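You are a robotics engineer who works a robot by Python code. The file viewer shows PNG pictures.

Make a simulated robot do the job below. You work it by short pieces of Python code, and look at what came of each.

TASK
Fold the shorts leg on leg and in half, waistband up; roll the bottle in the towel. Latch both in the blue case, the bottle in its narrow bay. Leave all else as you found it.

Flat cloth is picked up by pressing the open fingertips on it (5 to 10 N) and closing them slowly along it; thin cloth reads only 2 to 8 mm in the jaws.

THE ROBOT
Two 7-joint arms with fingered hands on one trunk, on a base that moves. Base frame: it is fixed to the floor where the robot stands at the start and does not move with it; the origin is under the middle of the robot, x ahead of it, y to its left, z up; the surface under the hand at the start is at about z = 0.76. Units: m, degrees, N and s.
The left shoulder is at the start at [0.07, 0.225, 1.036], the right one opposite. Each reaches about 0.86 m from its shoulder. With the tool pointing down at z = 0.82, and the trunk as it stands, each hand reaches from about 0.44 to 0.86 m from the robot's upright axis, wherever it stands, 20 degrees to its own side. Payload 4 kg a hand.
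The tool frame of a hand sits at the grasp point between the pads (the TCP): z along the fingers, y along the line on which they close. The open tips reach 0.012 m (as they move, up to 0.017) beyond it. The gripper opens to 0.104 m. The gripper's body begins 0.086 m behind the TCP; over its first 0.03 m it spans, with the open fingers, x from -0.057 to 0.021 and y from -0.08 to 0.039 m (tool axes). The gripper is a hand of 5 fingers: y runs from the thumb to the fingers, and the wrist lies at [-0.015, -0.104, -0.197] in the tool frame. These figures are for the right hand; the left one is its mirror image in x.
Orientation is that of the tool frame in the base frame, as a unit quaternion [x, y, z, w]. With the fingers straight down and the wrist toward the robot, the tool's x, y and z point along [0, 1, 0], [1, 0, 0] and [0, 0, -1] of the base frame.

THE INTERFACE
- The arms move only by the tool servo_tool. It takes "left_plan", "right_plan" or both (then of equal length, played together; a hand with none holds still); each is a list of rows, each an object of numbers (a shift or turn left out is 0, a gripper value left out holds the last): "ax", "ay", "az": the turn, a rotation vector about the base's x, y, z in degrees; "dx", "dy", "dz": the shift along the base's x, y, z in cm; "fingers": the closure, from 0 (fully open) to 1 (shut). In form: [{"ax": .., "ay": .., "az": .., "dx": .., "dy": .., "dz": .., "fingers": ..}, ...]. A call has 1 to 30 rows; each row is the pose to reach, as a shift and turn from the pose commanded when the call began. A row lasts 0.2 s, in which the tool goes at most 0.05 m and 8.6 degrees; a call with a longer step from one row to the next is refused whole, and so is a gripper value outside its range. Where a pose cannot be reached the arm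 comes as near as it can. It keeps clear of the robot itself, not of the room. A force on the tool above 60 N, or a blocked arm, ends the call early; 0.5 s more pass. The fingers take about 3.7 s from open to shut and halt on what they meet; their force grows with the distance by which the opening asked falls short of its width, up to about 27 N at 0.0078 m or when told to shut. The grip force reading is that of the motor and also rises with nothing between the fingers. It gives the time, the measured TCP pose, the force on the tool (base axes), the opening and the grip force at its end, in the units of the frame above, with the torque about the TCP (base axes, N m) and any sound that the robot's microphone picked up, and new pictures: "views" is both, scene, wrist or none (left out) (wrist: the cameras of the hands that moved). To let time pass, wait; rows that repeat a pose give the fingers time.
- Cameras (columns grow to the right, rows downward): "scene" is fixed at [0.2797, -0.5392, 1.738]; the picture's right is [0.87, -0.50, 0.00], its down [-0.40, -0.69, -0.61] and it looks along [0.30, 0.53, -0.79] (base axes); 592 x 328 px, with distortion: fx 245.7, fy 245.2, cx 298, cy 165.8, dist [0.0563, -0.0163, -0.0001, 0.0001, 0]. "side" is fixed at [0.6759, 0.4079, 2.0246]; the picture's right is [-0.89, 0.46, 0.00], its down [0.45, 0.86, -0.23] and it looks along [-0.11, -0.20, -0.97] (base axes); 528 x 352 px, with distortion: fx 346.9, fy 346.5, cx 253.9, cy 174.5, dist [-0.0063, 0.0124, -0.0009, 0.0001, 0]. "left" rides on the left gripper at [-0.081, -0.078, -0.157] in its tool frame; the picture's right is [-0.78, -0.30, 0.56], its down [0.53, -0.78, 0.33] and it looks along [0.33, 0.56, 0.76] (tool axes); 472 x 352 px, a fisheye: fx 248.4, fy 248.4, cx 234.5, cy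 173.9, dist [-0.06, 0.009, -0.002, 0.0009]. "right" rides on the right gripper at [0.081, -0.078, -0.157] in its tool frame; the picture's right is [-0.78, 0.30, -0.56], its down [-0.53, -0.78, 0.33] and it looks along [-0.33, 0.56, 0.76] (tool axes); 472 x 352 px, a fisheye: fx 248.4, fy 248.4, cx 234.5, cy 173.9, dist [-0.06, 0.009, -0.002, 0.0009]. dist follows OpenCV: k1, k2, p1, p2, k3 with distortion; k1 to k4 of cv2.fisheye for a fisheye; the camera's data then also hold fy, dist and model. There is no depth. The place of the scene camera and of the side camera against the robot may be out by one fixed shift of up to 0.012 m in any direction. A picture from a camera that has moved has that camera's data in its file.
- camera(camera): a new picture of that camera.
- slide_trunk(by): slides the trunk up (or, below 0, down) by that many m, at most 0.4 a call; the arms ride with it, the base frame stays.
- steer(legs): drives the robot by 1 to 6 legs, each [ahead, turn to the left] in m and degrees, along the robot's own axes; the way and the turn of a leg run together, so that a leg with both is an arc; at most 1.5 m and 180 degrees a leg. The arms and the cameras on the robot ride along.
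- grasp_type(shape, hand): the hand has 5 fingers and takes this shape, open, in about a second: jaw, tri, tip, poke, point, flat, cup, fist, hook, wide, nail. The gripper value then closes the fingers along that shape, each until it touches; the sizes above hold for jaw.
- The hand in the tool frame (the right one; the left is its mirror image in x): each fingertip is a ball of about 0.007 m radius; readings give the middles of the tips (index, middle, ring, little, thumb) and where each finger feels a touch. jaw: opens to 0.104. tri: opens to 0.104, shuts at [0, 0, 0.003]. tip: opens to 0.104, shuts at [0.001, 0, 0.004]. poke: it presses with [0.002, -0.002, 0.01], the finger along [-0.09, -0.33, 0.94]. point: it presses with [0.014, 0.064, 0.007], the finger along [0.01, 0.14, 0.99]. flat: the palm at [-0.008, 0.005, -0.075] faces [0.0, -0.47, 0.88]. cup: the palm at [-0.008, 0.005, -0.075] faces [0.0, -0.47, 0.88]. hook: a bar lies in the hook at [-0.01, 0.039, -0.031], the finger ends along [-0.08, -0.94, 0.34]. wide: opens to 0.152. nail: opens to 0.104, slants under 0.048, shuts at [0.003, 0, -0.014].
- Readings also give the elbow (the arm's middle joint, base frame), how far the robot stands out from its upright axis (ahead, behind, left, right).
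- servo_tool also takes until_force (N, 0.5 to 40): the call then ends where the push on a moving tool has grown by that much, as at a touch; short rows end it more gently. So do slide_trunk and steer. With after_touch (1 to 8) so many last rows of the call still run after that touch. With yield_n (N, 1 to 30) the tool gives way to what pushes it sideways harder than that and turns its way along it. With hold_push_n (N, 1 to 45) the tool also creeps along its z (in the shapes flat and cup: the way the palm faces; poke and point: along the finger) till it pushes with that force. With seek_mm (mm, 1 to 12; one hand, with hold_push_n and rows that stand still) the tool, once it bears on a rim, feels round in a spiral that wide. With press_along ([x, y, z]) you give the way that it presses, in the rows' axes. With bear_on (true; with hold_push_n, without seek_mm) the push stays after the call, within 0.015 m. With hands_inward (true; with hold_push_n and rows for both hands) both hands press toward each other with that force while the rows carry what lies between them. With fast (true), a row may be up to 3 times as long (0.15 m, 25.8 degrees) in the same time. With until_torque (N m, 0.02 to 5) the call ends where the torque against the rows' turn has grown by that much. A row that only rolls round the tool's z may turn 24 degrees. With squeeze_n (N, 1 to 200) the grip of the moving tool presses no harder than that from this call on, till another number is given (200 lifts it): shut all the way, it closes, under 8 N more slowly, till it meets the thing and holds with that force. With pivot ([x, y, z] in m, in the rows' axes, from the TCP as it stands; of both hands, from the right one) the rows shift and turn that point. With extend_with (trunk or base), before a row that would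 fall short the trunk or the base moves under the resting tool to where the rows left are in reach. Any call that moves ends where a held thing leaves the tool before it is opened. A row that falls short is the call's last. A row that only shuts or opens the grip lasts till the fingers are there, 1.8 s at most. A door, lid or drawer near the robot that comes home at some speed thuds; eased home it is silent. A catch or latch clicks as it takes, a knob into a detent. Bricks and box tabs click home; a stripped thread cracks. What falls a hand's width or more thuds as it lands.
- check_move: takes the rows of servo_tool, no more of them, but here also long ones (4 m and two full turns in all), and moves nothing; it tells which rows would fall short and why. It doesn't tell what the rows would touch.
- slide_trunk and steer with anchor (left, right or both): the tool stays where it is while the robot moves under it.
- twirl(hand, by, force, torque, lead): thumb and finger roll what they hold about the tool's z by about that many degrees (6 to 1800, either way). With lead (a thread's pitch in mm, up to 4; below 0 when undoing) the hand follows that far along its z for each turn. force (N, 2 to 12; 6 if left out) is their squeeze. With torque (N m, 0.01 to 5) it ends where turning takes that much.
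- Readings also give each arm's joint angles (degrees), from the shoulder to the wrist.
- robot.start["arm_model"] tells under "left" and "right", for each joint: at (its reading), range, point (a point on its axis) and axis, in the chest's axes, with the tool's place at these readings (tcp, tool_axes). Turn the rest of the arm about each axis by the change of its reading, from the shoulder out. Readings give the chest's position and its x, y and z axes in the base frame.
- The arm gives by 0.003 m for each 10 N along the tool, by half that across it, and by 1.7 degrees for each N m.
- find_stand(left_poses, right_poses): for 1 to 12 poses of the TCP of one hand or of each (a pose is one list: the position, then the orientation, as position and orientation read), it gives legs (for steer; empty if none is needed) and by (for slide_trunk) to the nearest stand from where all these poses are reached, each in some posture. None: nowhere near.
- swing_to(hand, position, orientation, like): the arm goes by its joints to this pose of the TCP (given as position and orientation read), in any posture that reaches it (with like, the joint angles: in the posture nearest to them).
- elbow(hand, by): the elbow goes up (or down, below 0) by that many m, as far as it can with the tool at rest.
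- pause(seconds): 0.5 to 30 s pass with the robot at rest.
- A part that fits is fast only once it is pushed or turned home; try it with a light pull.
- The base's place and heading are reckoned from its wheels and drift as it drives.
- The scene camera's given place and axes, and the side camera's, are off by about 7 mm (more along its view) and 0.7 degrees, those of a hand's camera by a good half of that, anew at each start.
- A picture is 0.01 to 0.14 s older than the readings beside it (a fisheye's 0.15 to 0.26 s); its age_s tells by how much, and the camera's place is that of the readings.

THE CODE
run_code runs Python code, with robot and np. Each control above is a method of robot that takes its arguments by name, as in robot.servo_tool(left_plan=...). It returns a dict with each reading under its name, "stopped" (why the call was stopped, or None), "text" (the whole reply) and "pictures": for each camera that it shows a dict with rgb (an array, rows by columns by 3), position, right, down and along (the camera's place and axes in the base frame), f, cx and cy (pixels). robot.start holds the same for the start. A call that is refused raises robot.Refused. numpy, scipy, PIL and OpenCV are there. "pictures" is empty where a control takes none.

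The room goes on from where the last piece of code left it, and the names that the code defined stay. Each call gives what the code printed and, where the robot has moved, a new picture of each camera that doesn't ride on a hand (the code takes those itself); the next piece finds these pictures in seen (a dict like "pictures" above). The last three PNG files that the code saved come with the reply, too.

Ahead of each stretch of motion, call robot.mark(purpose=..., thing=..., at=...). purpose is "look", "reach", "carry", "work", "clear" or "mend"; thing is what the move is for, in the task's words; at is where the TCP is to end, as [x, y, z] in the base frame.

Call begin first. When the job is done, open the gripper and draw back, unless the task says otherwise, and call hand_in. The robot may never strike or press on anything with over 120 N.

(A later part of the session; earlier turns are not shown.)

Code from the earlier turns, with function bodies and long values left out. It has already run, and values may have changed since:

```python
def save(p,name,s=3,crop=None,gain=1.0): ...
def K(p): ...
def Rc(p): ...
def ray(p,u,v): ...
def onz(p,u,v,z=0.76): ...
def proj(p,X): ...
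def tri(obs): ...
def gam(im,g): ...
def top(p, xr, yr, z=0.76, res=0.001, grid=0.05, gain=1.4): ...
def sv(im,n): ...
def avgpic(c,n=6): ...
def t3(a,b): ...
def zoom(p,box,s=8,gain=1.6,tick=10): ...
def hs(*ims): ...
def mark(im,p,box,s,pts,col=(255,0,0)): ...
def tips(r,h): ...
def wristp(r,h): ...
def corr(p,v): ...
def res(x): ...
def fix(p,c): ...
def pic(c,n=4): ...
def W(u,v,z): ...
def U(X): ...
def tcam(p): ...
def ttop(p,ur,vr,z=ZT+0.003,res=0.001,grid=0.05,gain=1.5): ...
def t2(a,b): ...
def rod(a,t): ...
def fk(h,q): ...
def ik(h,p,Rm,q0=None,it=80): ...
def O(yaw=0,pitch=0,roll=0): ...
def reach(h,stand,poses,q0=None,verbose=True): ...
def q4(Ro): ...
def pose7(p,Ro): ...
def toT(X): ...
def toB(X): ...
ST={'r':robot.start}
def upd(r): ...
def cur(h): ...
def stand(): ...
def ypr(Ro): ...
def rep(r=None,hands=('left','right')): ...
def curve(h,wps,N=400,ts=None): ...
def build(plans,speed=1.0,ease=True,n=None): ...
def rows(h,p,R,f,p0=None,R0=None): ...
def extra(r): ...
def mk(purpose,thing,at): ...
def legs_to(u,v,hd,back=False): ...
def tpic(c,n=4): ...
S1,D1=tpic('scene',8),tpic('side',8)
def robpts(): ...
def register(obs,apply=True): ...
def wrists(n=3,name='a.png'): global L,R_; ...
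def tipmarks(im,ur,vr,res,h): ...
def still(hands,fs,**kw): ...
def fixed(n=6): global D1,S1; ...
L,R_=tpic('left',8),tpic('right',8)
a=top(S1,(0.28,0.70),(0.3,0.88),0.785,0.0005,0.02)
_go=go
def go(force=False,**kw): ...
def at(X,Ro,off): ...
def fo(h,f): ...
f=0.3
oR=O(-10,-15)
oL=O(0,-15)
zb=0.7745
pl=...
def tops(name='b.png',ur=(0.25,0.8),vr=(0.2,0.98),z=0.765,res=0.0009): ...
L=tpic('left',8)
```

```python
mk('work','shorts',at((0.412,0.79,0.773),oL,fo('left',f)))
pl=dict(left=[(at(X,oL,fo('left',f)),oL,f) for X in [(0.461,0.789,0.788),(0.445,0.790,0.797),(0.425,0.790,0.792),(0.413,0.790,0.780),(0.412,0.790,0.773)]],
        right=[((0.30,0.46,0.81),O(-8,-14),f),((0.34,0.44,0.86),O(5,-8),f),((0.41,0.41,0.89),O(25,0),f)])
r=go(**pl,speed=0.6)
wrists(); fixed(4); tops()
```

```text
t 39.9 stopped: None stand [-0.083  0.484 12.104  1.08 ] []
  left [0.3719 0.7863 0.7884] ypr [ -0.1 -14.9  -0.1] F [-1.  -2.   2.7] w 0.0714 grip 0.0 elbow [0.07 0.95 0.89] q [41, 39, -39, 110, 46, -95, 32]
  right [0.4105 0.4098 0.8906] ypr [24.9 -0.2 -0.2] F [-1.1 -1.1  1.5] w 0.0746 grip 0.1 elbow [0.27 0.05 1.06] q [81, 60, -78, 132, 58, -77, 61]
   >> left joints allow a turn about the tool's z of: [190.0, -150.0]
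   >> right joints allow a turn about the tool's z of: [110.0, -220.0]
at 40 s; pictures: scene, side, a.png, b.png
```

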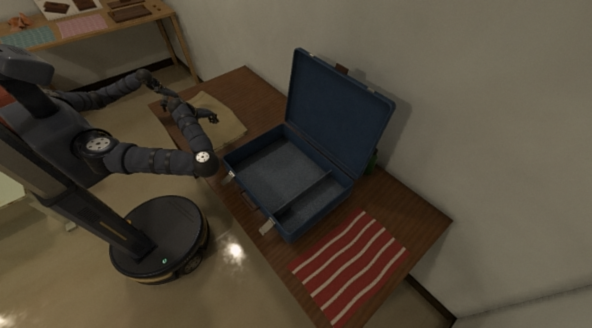

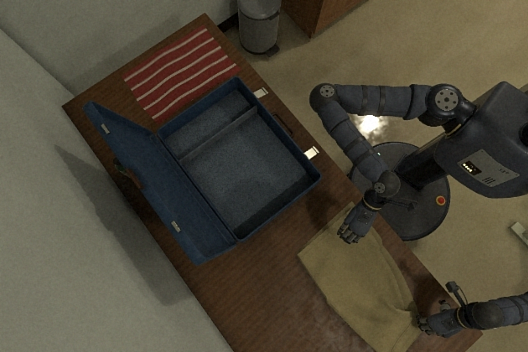

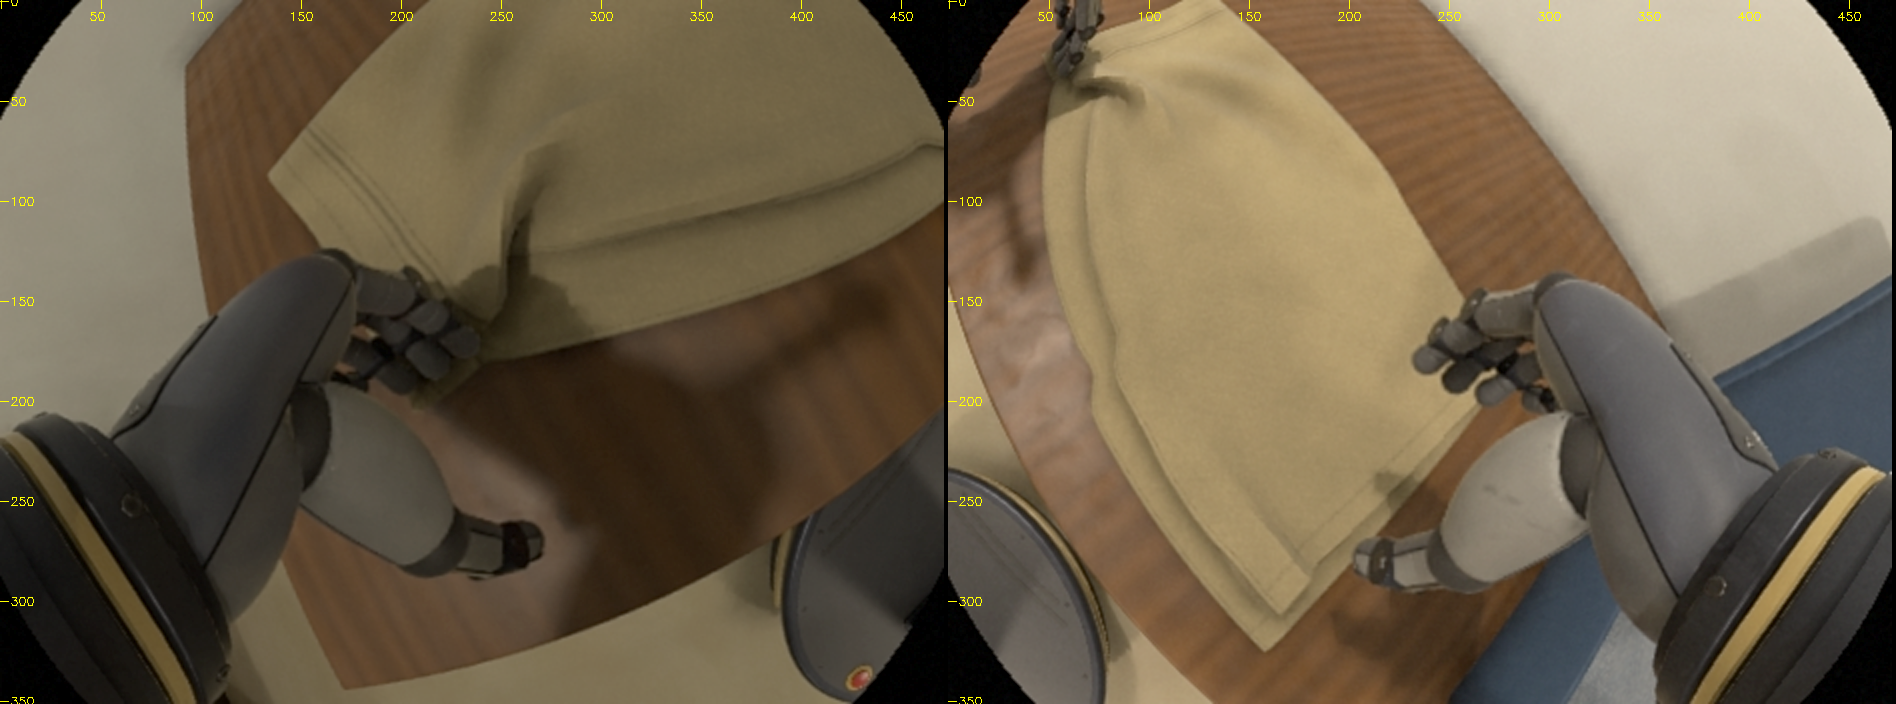

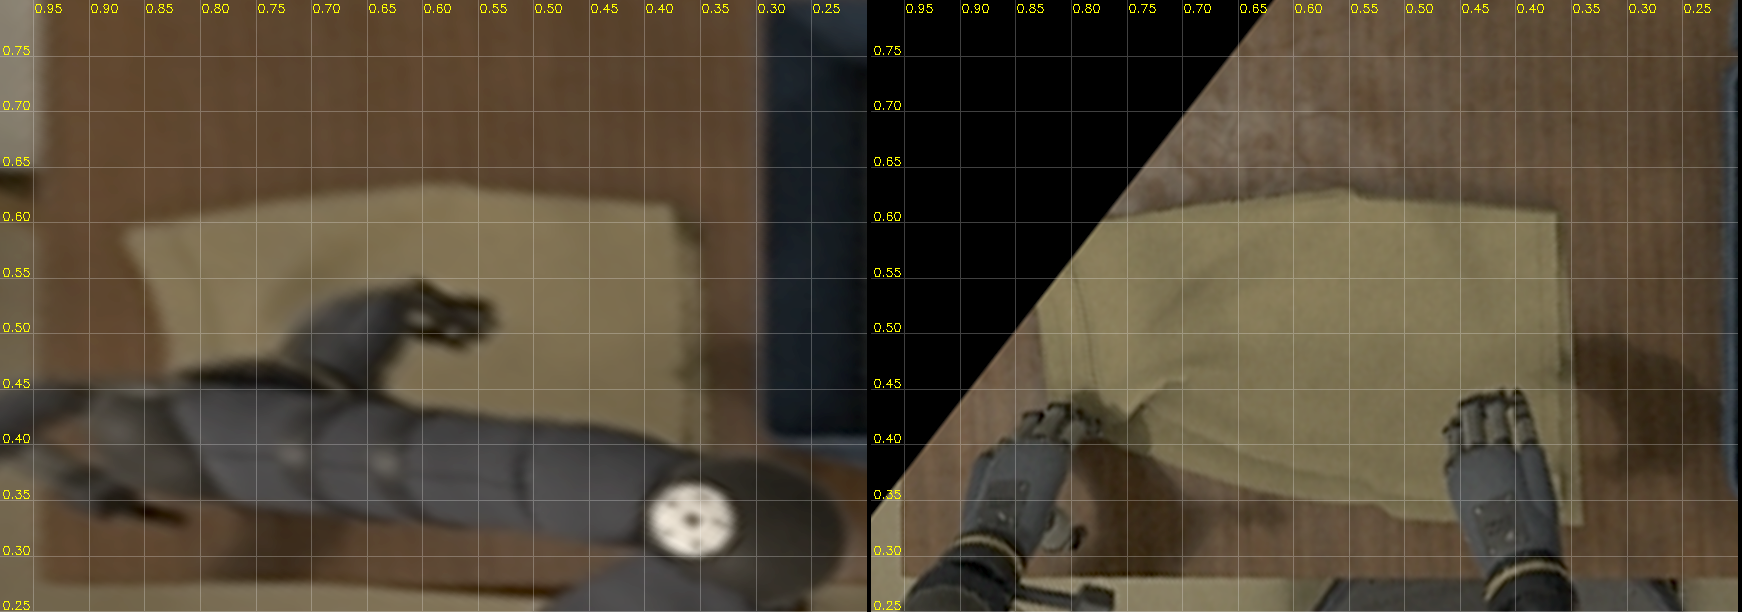

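```python
L,R_=tpic('left',6),tpic('right',6)
sv(hs(top(L,(0.28,0.68),(0.3,0.9),0.764,0.0007),top(R_,(0.28,0.68),(0.3,0.9),0.764,0.0007)),'a.png')
qL=np.radians(ST['r']['left_joint angles']); qR=np.radians(ST['r']['right_joint angles'])
def yaws(a,b,n=4): return np.linspace(a,b,n)
for st in [stand(),(0.0,0.50,12,1.08)]:
    print('stand',np.round(st,2))
    print('right far / left near')
    reach('right',st,[((0.5,0.5,0.85),O(50)),((0.575,0.585,0.776),O(85)),((0.575,0.585,1.12),O(85))],qR)
    reach('left',st,[((0.4,0.7,0.85),O(-50)),((0.41,0.575,0.776),O(-95)),((0.41,0.575,1.12),O(-95))],qL)
    print('left far / right near')
    reach('right',st,[((0.4,0.5,0.85),O(50)),((0.41,0.575,0.776),O(85)),((0.41,0.575,1.12),O(85))],qR)
    reach('left',st,[((0.5,0.7,0.85),O(-50)),((0.575,0.585,0.776),O(-95)),((0.575,0.585,1.12),O(-95))],qL)
```

```text
stand [-0.08  0.48 12.1   1.08]
right far / left near
right [0.5  0.5  0.85] err 0.000 [ 79.  43. -82. 102.  68. -58.  24.] elbow [0.32 0.12 1.04] wrist [0.44 0.41 1.05]
right [0.575 0.585 0.776] err 0.000 [ 74.  16. -78.  51. 100. -59. -47.] elbow [0.35 0.27 1.  ] wrist [0.58 0.48 0.97]
right [0.575 0.585 1.12 ] err 0.000 [108.   6. -72.  28. 108. -89. -43.] elbow [0.34 0.33 1.19] wrist [0.58 0.48 1.32]
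left [0.4  0.7  0.85] err 0.000 [ 49.  36. -40. 107.  70. -81. -12.] elbow [0.11 0.94 0.91] wrist [0.34 0.79 1.05]
left [0.41  0.575 0.776] err 0.000 [ 55.  16. -55.  82.  83. -84. -55.] elbow [0.18 0.85 0.9 ] wrist [0.43 0.68 0.97]
left [0.41  0.575 1.12 ] err 0.000 [  94.    9.  -47.   69.  105. -104.  -37.] elbow [0.25 0.82 1.12] wrist [0.43 0.68 1.32]
left far / right near
right [0.4  0.5  0.85] err 0.000 [ 78.  47. -82. 123.  59. -64.  42.] elbow [0.31 0.1  1.03] wrist [0.34 0.41 1.05]
right [0.41  0.575 0.776] err 0.000 [ 74.  34. -89. 100.  81. -48.  -9.] elbow [0.34 0.17 1.  ] wrist [0.42 0.47 0.97]
right [0.41  0.575 1.12 ] err 0.000 [107.  28. -71.  88. 110. -80.  -6.] elbow [0.34 0.2  1.17] wrist [0.42 0.47 1.32]
left [0.5  0.7  0.85] err 0.000 [ 59.  24. -43.  81.  69. -80. -23.] elbow [0.18 0.9  0.93] wrist [0.44 0.79 1.05]
left [0.575 0.585 0.776] err 0.026 [ 75.  -8. -52.  18.  84. -82. -89.] elbow [0.26 0.73 1.01] wrist [0.57 0.69 0.98]
left [0.575 0.585 1.12 ] err 0.053 [ 105.   -7.  -53.   18.   98. -101.  -71.] elbow [0.25 0.73 1.18] wrist [0.54 0.69 1.3 ]
stand [ 0.    0.5  12.    1.08]
right far / left near
right [0.5  0.5  0.85] err 0.000 [ 78.  50. -82. 121.  61. -62.  37.] elbow [0.38 0.11 1.03] wrist [0.44 0.41 1.05]
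right [0.575 0.585 0.776] err 0.000 [ 74.  29. -85.  81.  93. -52. -28.] elbow [0.43 0.21 1.  ] wrist [0.58 0.48 0.97]
right [0.575 0.585 1.12 ] err 0.000 [106.  22. -73.  67. 110. -83. -22.] elbow [0.43 0.25 1.17] wrist [0.58 0.48 1.32]
left [0.4  0.7  0.85] err 0.000 [ 41.  43. -38. 125.  69. -82.  -1.] elbow [0.15 0.98 0.9 ] wrist [0.34 0.79 1.05]
left [0.41  0.575 0.776] err 0.000 [ 48.  23. -56. 103.  79. -82. -42.] elbow [0.23 0.9  0.88] wrist [0.43 0.68 0.97]
left [0.41  0.575 1.12 ] err 0.000 [  90.   14.  -44.   91.  109. -102.  -21.] elbow [0.32 0.87 1.1 ] wrist [0.43 0.68 1.32]
left far / right near
right [0.4  0.5  0.85] err 0.000 [ 76.  51. -83. 140.  52. -71.  54.] elbow [0.38 0.1  1.03] wrist [0.34 0.41 1.05]
right [0.41  0.575 0.776] err 0.000 [ 74.  39. -92. 118.  68. -48.  10.] elbow [0.41 0.16 1.01] wrist [0.42 0.47 0.97]
right [0.41  0.575 1.12 ] err 0.000 [110.  33. -70. 105. 111. -77.   7.] elbow [0.41 0.19 1.18] wrist [0.42 0.47 1.32]
left [0.5  0.7  0.85] err 0.000 [ 51.  33. -42. 104.  68. -82. -11.] elbow [0.21 0.95 0.91] wrist [0.44 0.79 1.05]
left [0.575 0.585 0.776] err 0.000 [ 64.   5. -54.  54.  84. -84. -69.] elbow [0.31 0.81 0.94] wrist [0.6  0.69 0.97]
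left [0.575 0.585 1.12 ] err 0.000 [ 102.   -4.  -49.   32.   98. -106.  -59.] elbow [0.34 0.77 1.16] wrist [0.6  0.69 1.32]
at 40 s; pictures: a.png
```

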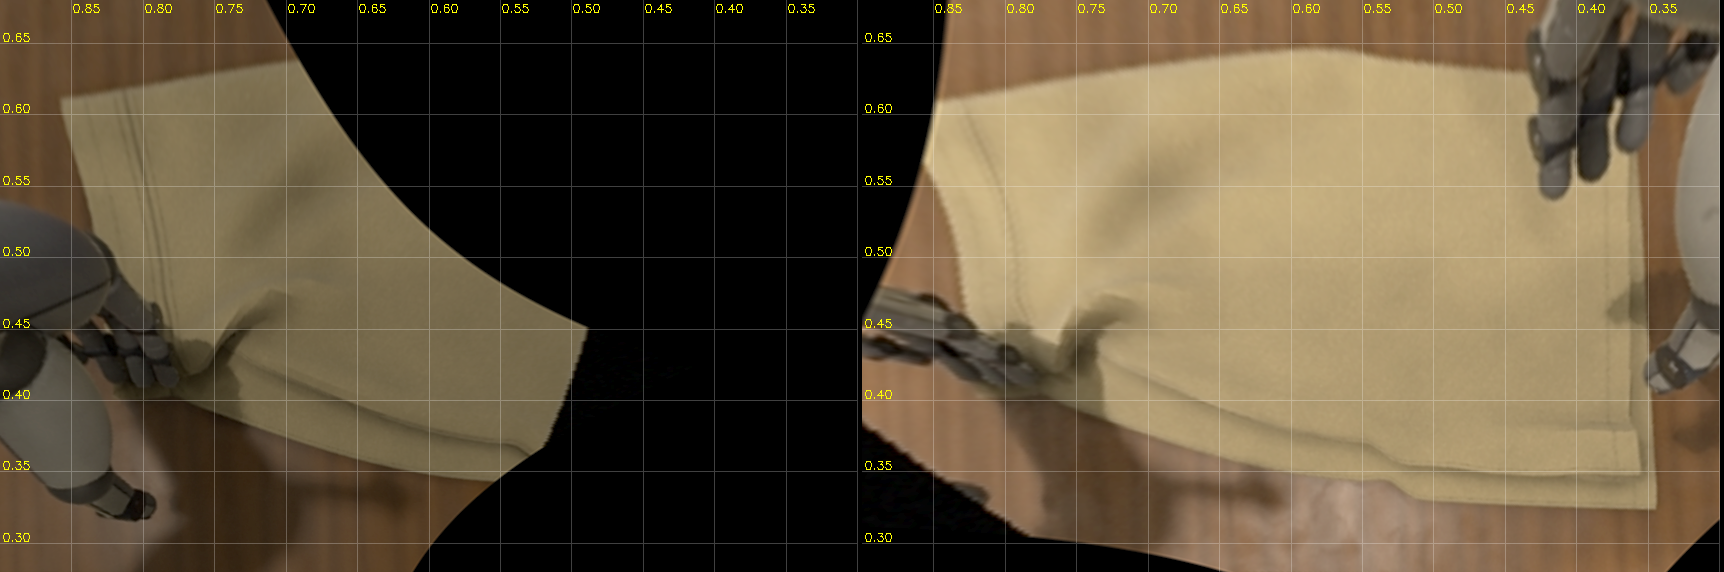

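```python
st=(0.08,-0.12,20,1.2)
reach('right',st,[((0.655,0.15,1.13),O(90)),((0.655,0.15,0.99),O(90,5))],qR)
reach('left',st,[((0.485,0.15,1.13),O(-90)),((0.485,0.15,0.99),O(-90,-5))],qL)
st=(0.08,-0.12,20,1.15)
reach('right',st,[((0.655,-0.06,0.795),O(90,20))],qR); reach('left',st,[((0.485,-0.06,0.795),O(-90,-20))],qL)
pR=(0.575,0.604); pL=(0.405,0.584); f=0.47
mk('reach','shorts',(*pR,0.785))
pl=dict(right=[((0.48,0.47,0.88),O(55),0.38),((0.56,0.58,0.84),O(88),f),((*pR,0.790),O(96.5,0.8),f)],
        left=[((0.38,0.775,0.835),O(-22,-8),0.38),((0.40,0.63,0.84),O(-70,0),f),((*pL,0.790),O(-83.5,0.8),f)])
r=go(**pl,speed=0.9)
wrists()
ur,vr=(0.28,0.68),(0.3,0.9)
sv(hs(tipmarks(top(L,ur,vr,0.764,0.0007),ur,vr,0.0007,'left'),tipmarks(top(R_,ur,vr,0.764,0.0007),ur,vr,0.0007,'right')),'b.png')
```

```text
right [0.655 0.15  1.13 ] err 0.000 [ 95.   8. -72.  56.  97. -74. -22.] elbow [ 0.54 -0.22  1.23] wrist [0.67 0.05 1.33]
right [0.655 0.15  0.99 ] err 0.000 [ 79.  14. -75.  65.  91. -58. -24.] elbow [ 0.54 -0.25  1.14] wrist [0.67 0.03 1.18]
left [0.485 0.15  1.13 ] err 0.000 [  73.   30.  -40.   93.  106. -107.  -44.] elbow [0.28 0.36 1.13] wrist [0.5  0.25 1.33]
left [0.485 0.15  0.99 ] err 0.000 [ 62.  35. -51.  99.  96. -95. -52.] elbow [0.24 0.37 1.08] wrist [0.5  0.24 1.2 ]
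right [ 0.655 -0.06   0.795] err 0.000 [ 58.  49. -78.  85. 123. -36. -67.] elbow [ 0.49 -0.46  1.03] wrist [ 0.67 -0.23  0.94]
left [ 0.485 -0.06   0.795] err 0.000 [ 54.   5. -72.  92.  62. -88. -32.] elbow [0.32 0.22 0.96] wrist [ 0.5  -0.03  1.02]
t 43.5 stopped: None stand [-0.083  0.484 12.104  1.081] []
  left [0.4046 0.5839 0.7887] ypr [-83.5   0.3  -0.1] F [-1.2  0.3  0.6] w 0.0552 grip 0.0 elbow [0.17 0.86 0.89] q [50, 18, -49, 90, 75, -84, -42]
  right [0.5738 0.6047 0.7896] ypr [96.7  0.7  0.1] F [-0.2 -1.2  0.1] w 0.0549 grip 0.1 elbow [0.35 0.31 1.  ] q [75, 9, -72, 39, 102, -69, -63]
   >> left joints allow a turn about the tool's z of: [140.0, -110.0]
   >> right joints allow a turn about the tool's z of: [160.0, -10.0]
at 44 s; pictures: scene, side, a.png, b.png
```

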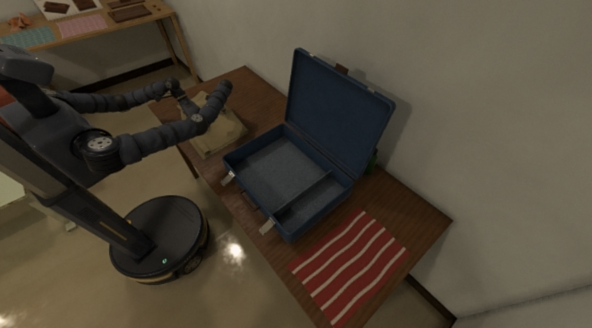

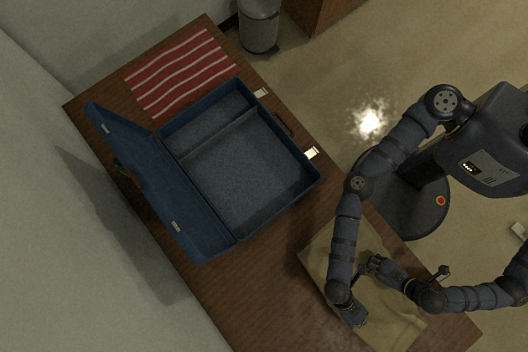

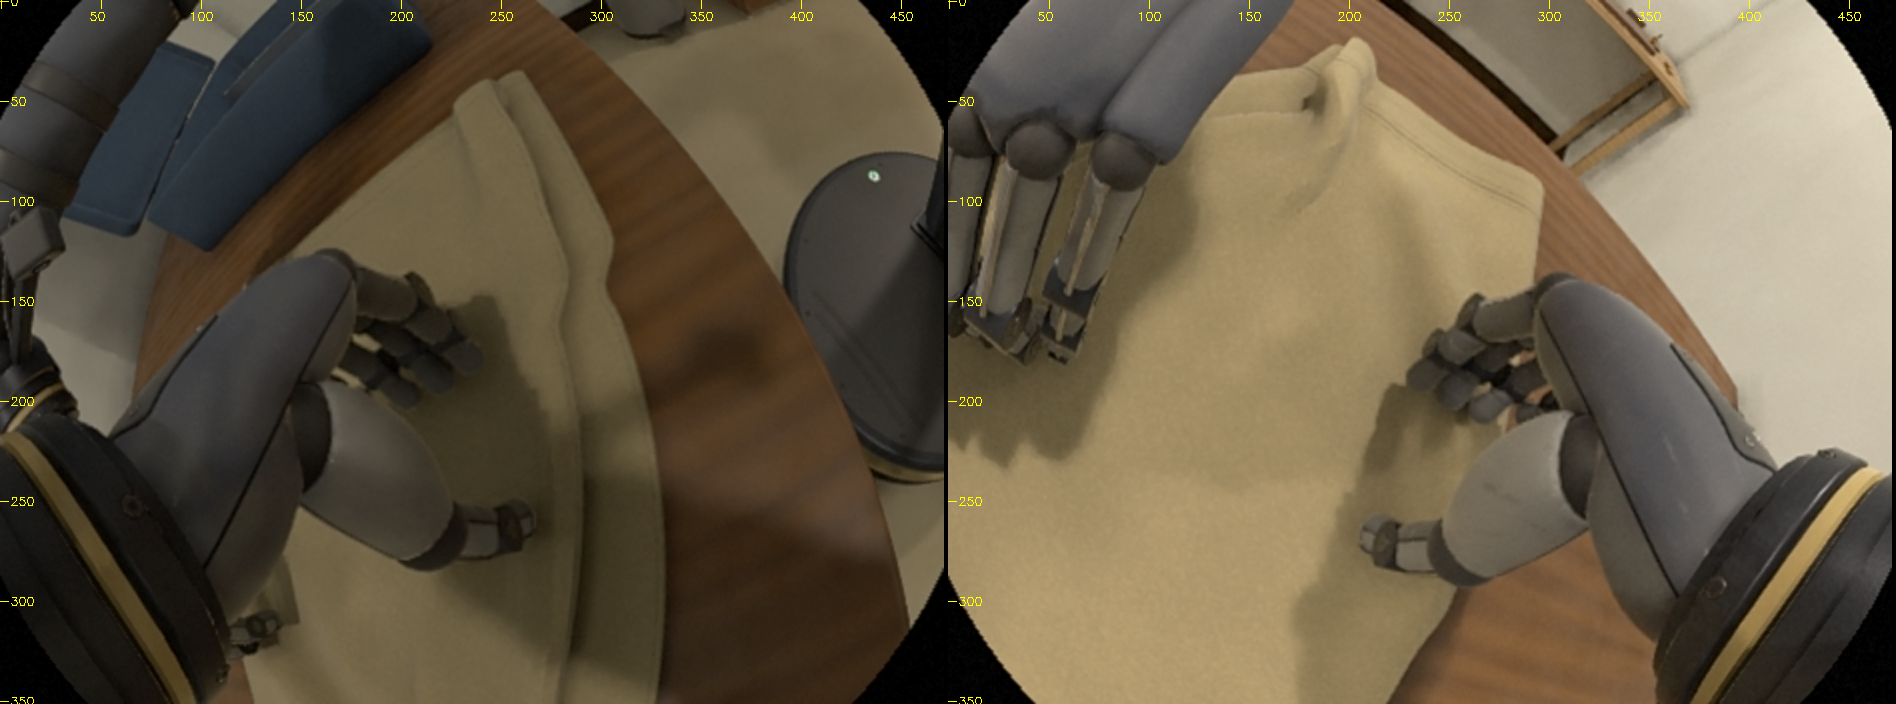

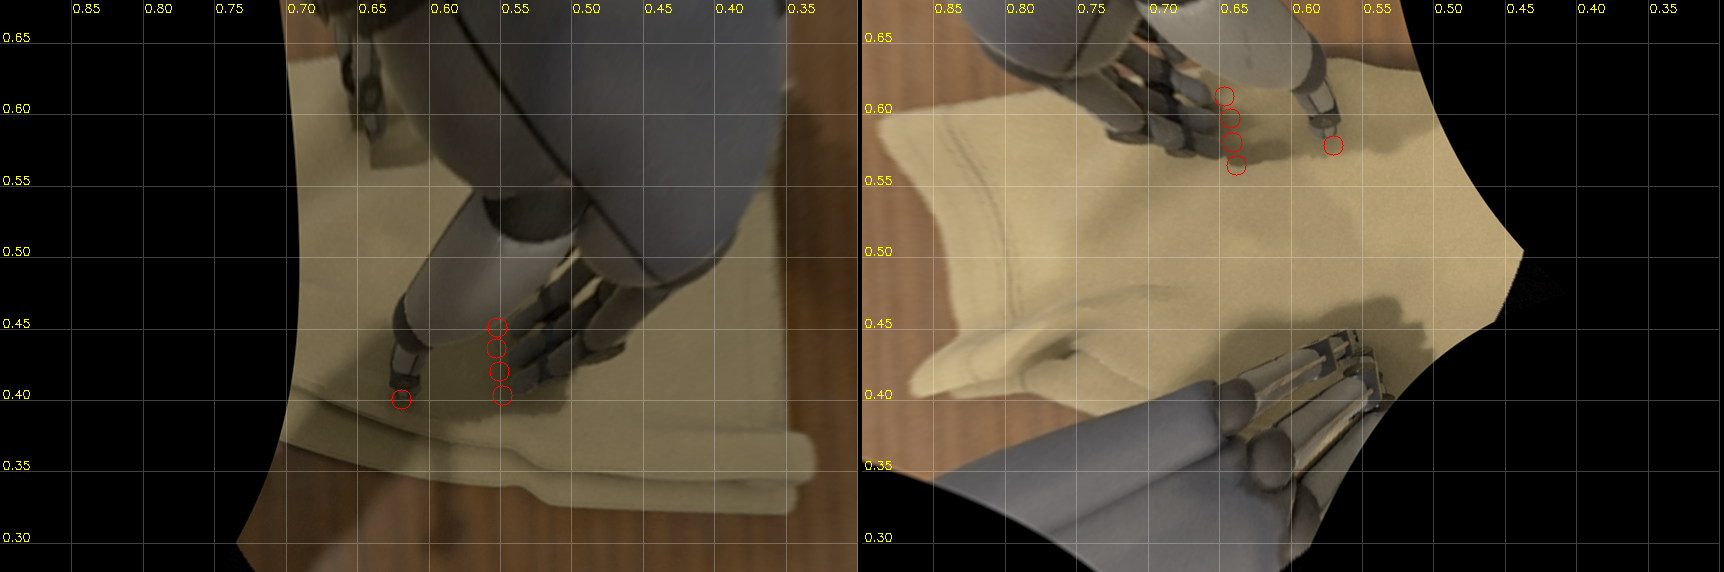

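```python
go(left=[((0.408,0.585,0.780),O(-83.5,0.8))],right=[((0.577,0.604,0.780),O(96.5,0.8))],n=1,quiet=True)
r=still(['left','right'],[f]*4+list(np.linspace(f,1,14)[1:])+[1],hold_push_n=8)
wrists(name='a.png')
if min(r['left_width'],r['right_width'])>0.004:
    mk('work','shorts',(0.577,0.604,0.86))
    r=go(left=[((0.406,0.585,0.86),O(-83.5,0))],right=[((0.577,0.604,0.86),O(96.5,0))],speed=0.45)
    wrists(name='b.png')
```

```text
t 49.8 stopped: None stand [-0.083  0.484 12.104  1.081] []
  left [0.4074 0.5848 0.7748] ypr [-83.4   1.    0.3] F [-0.8 -1.8  8.1] w 0.011 grip 26.7 elbow [0.16 0.86 0.88] q [49, 18, -49, 88, 75, -82, -45]
  right [0.576  0.605  0.7751] ypr [96.7  1.  -0.2] F [-1.6 -0.5  8.3] w 0.0088 grip 27.3 elbow [0.35 0.32 1.  ] q [74, 7, -71, 35, 102, -68, -66]
   >> left joints allow a turn about the tool's z of: [140.0, -120.0]
   >> right joints allow a turn about the tool's z of: [150.0, -10.0]
t 51.8 stopped: None stand [-0.083  0.484 12.104  1.081] []
  left [0.4069 0.5861 0.8555] ypr [-83.5  -0.4  -0.2] F [ 2.6 -1.4 -1.9] w 0.0067 grip 26.8 elbow [0.19 0.86 0.92] q [57, 17, -47, 92, 79, -90, -37]
  right [0.578  0.603  0.8539] ypr [96.2 -0.1  0.1] F [-3.2 -1.9 -0.8] w 0.0078 grip 27.2 elbow [0.36 0.31 1.03] q [80, 10, -69, 41, 100, -74, -58]
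   >> left joints allow a turn about the tool's z of: [140.0, -100.0]
   >> right joints allow a turn about the tool's z of: [150.0, -10.0]
at 52 s; pictures: scene, side, a.png, b.png
```

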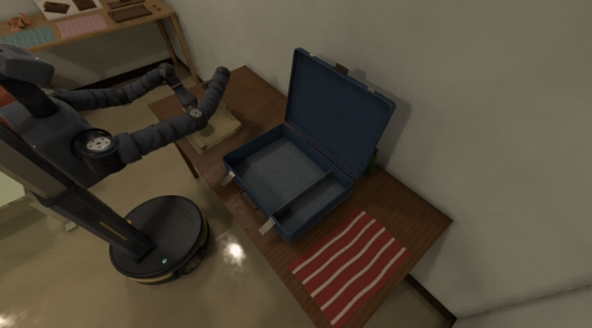

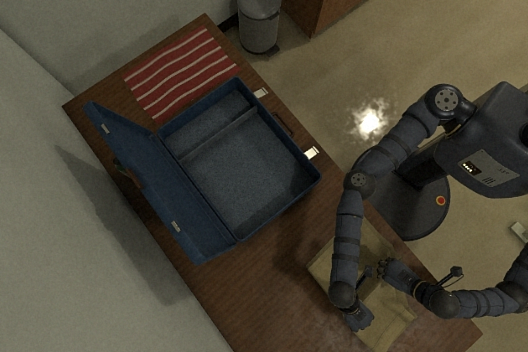

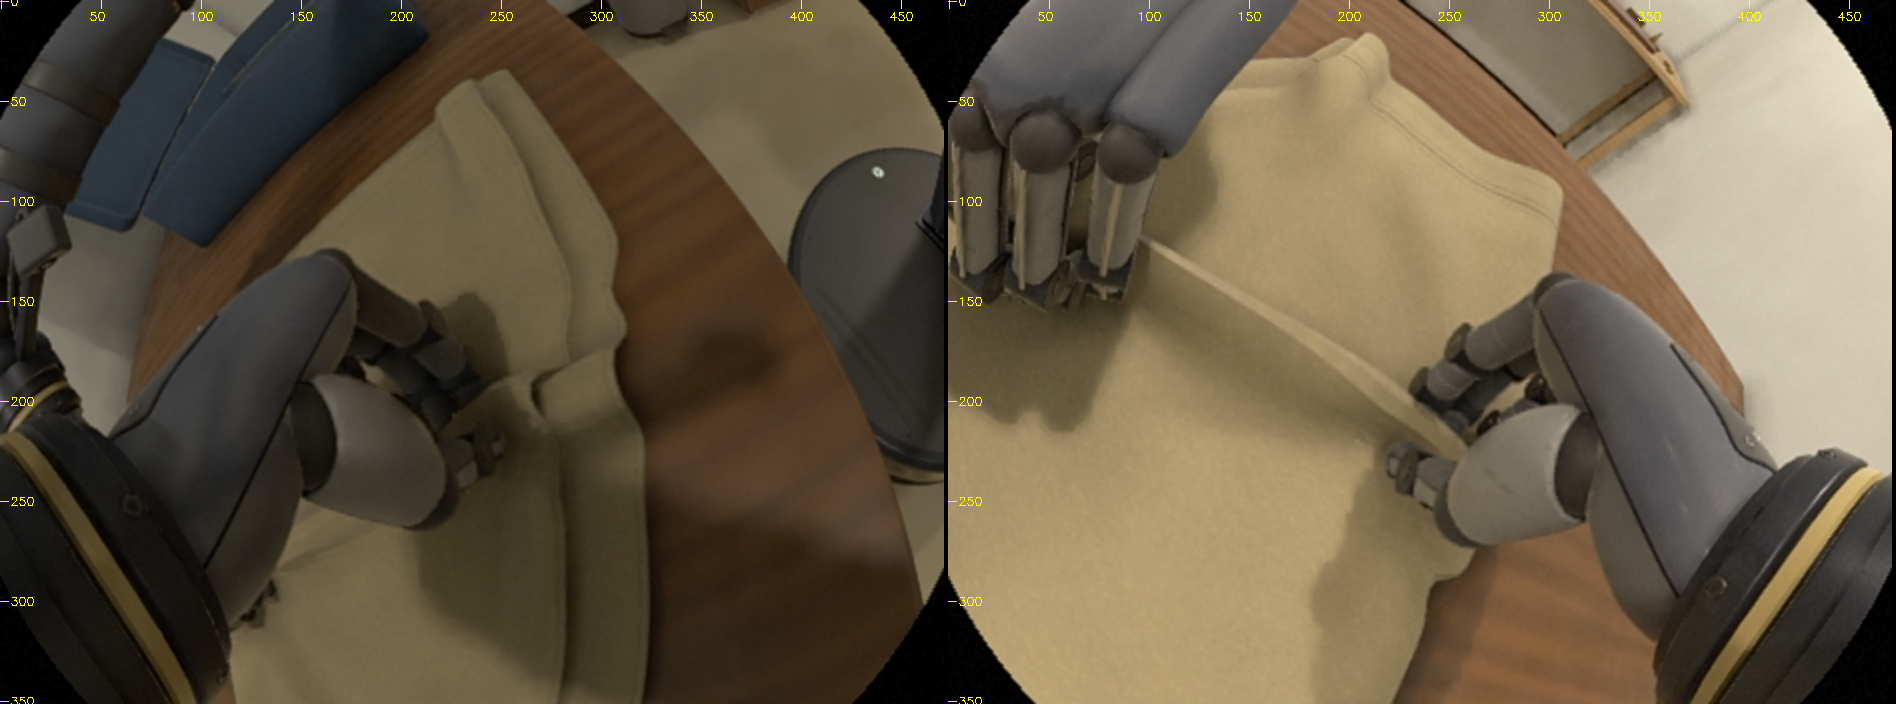

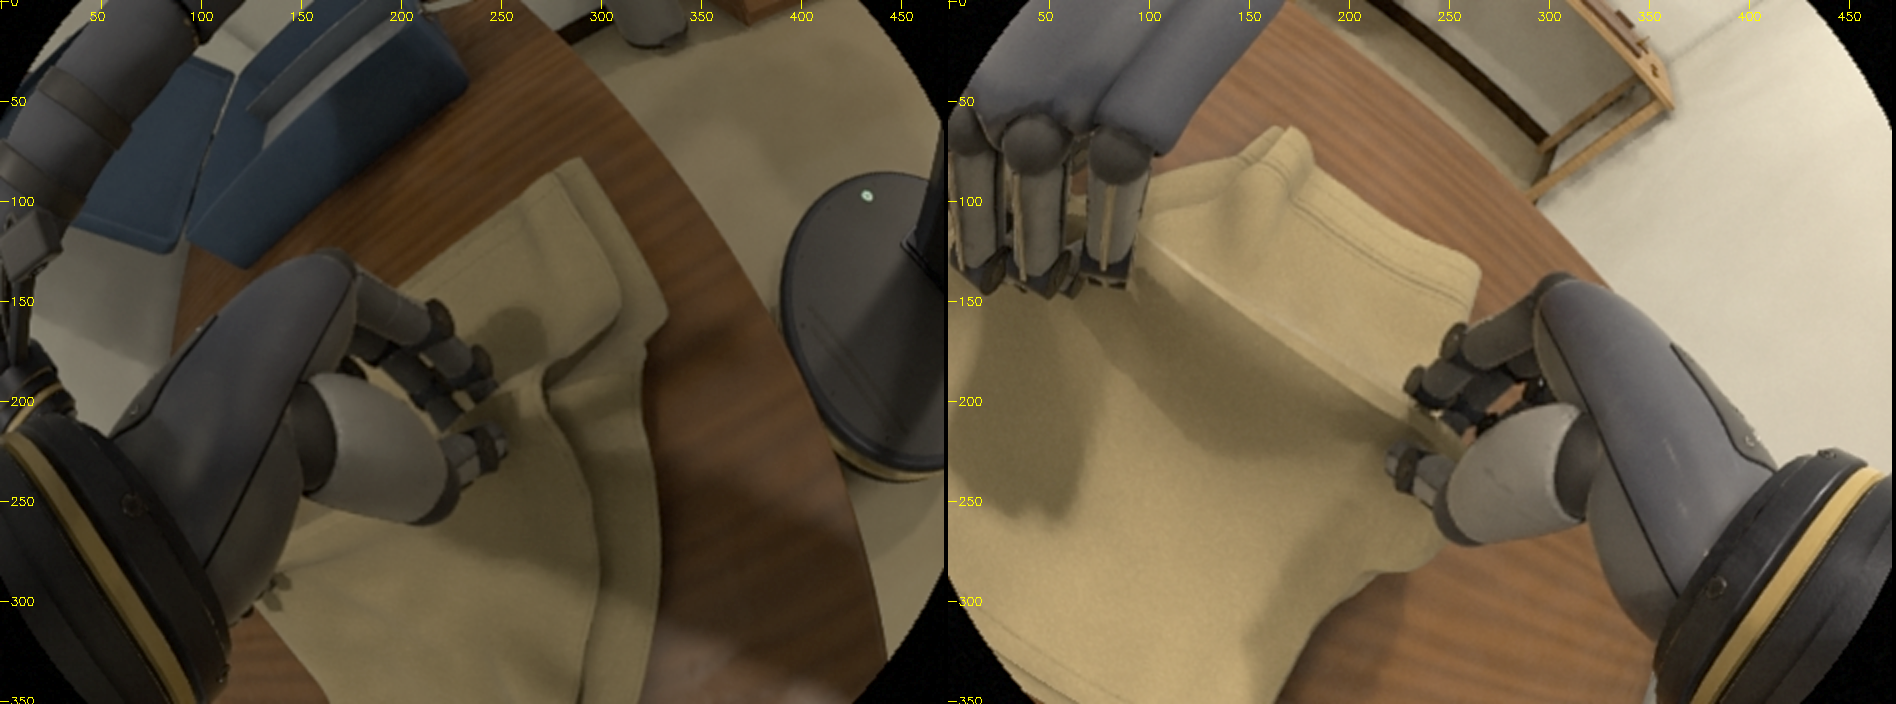

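```python
mk('work','shorts',(0.51,0.61,1.13))
r=upd(robot.slide_trunk(by=0.2)); rep(r)
r=go(left=[((0.345,0.615,1.13),O(-90,0))],right=[((0.516,0.615,1.13),O(90,0))],speed=0.6)
wrists(); fixed(4)
sv(hs(zoom(S1,(130,10,270,170),6,1.5),zoom(D1,(320,190,500,352),5,1.5)),'b.png')
```

```text
t 54.8 stopped: None stand [-0.083  0.484 12.104  1.281] []
  left [0.4074 0.5863 1.0537] ypr [-83.4  -0.4  -0.3] F [ 3.1 -1.2 -1.7] w 0.0058 grip 27.0 elbow [0.19 0.86 1.12] q [57, 17, -47, 92, 79, -90, -37]
  right [0.5787 0.6034 1.0524] ypr [96.2  0.   0.1] F [-2.2 -0.9 -0.5] w 0.0078 grip 26.2 elbow [0.36 0.31 1.23] q [81, 10, -71, 41, 102, -73, -58]
t 56.4 stopped: None stand [-0.083  0.484 12.104  1.282] []
  left [0.3444 0.6145 1.1309] ypr [-90.    0.1   0.2] F [ 2.5  0.  -0.7] w 0.0058 grip 27.5 elbow [0.18 0.89 1.14] q [60, 23, -40, 104, 90, -99, -32]
  right [0.5154 0.6146 1.1311] ypr [89.8 -0.1 -0.3] F [-1.5 -1.3 -0.2] w 0.0077 grip 27.1 elbow [0.36 0.26 1.26] q [85, 19, -72, 70, 98, -71, -30]
   >> left joints allow a turn about the tool's z of: [140.0, -220.0]
   >> right joints allow a turn about the tool's z of: [120.0, -50.0]
at 58 s; pictures: scene, side, a.png, b.png
```

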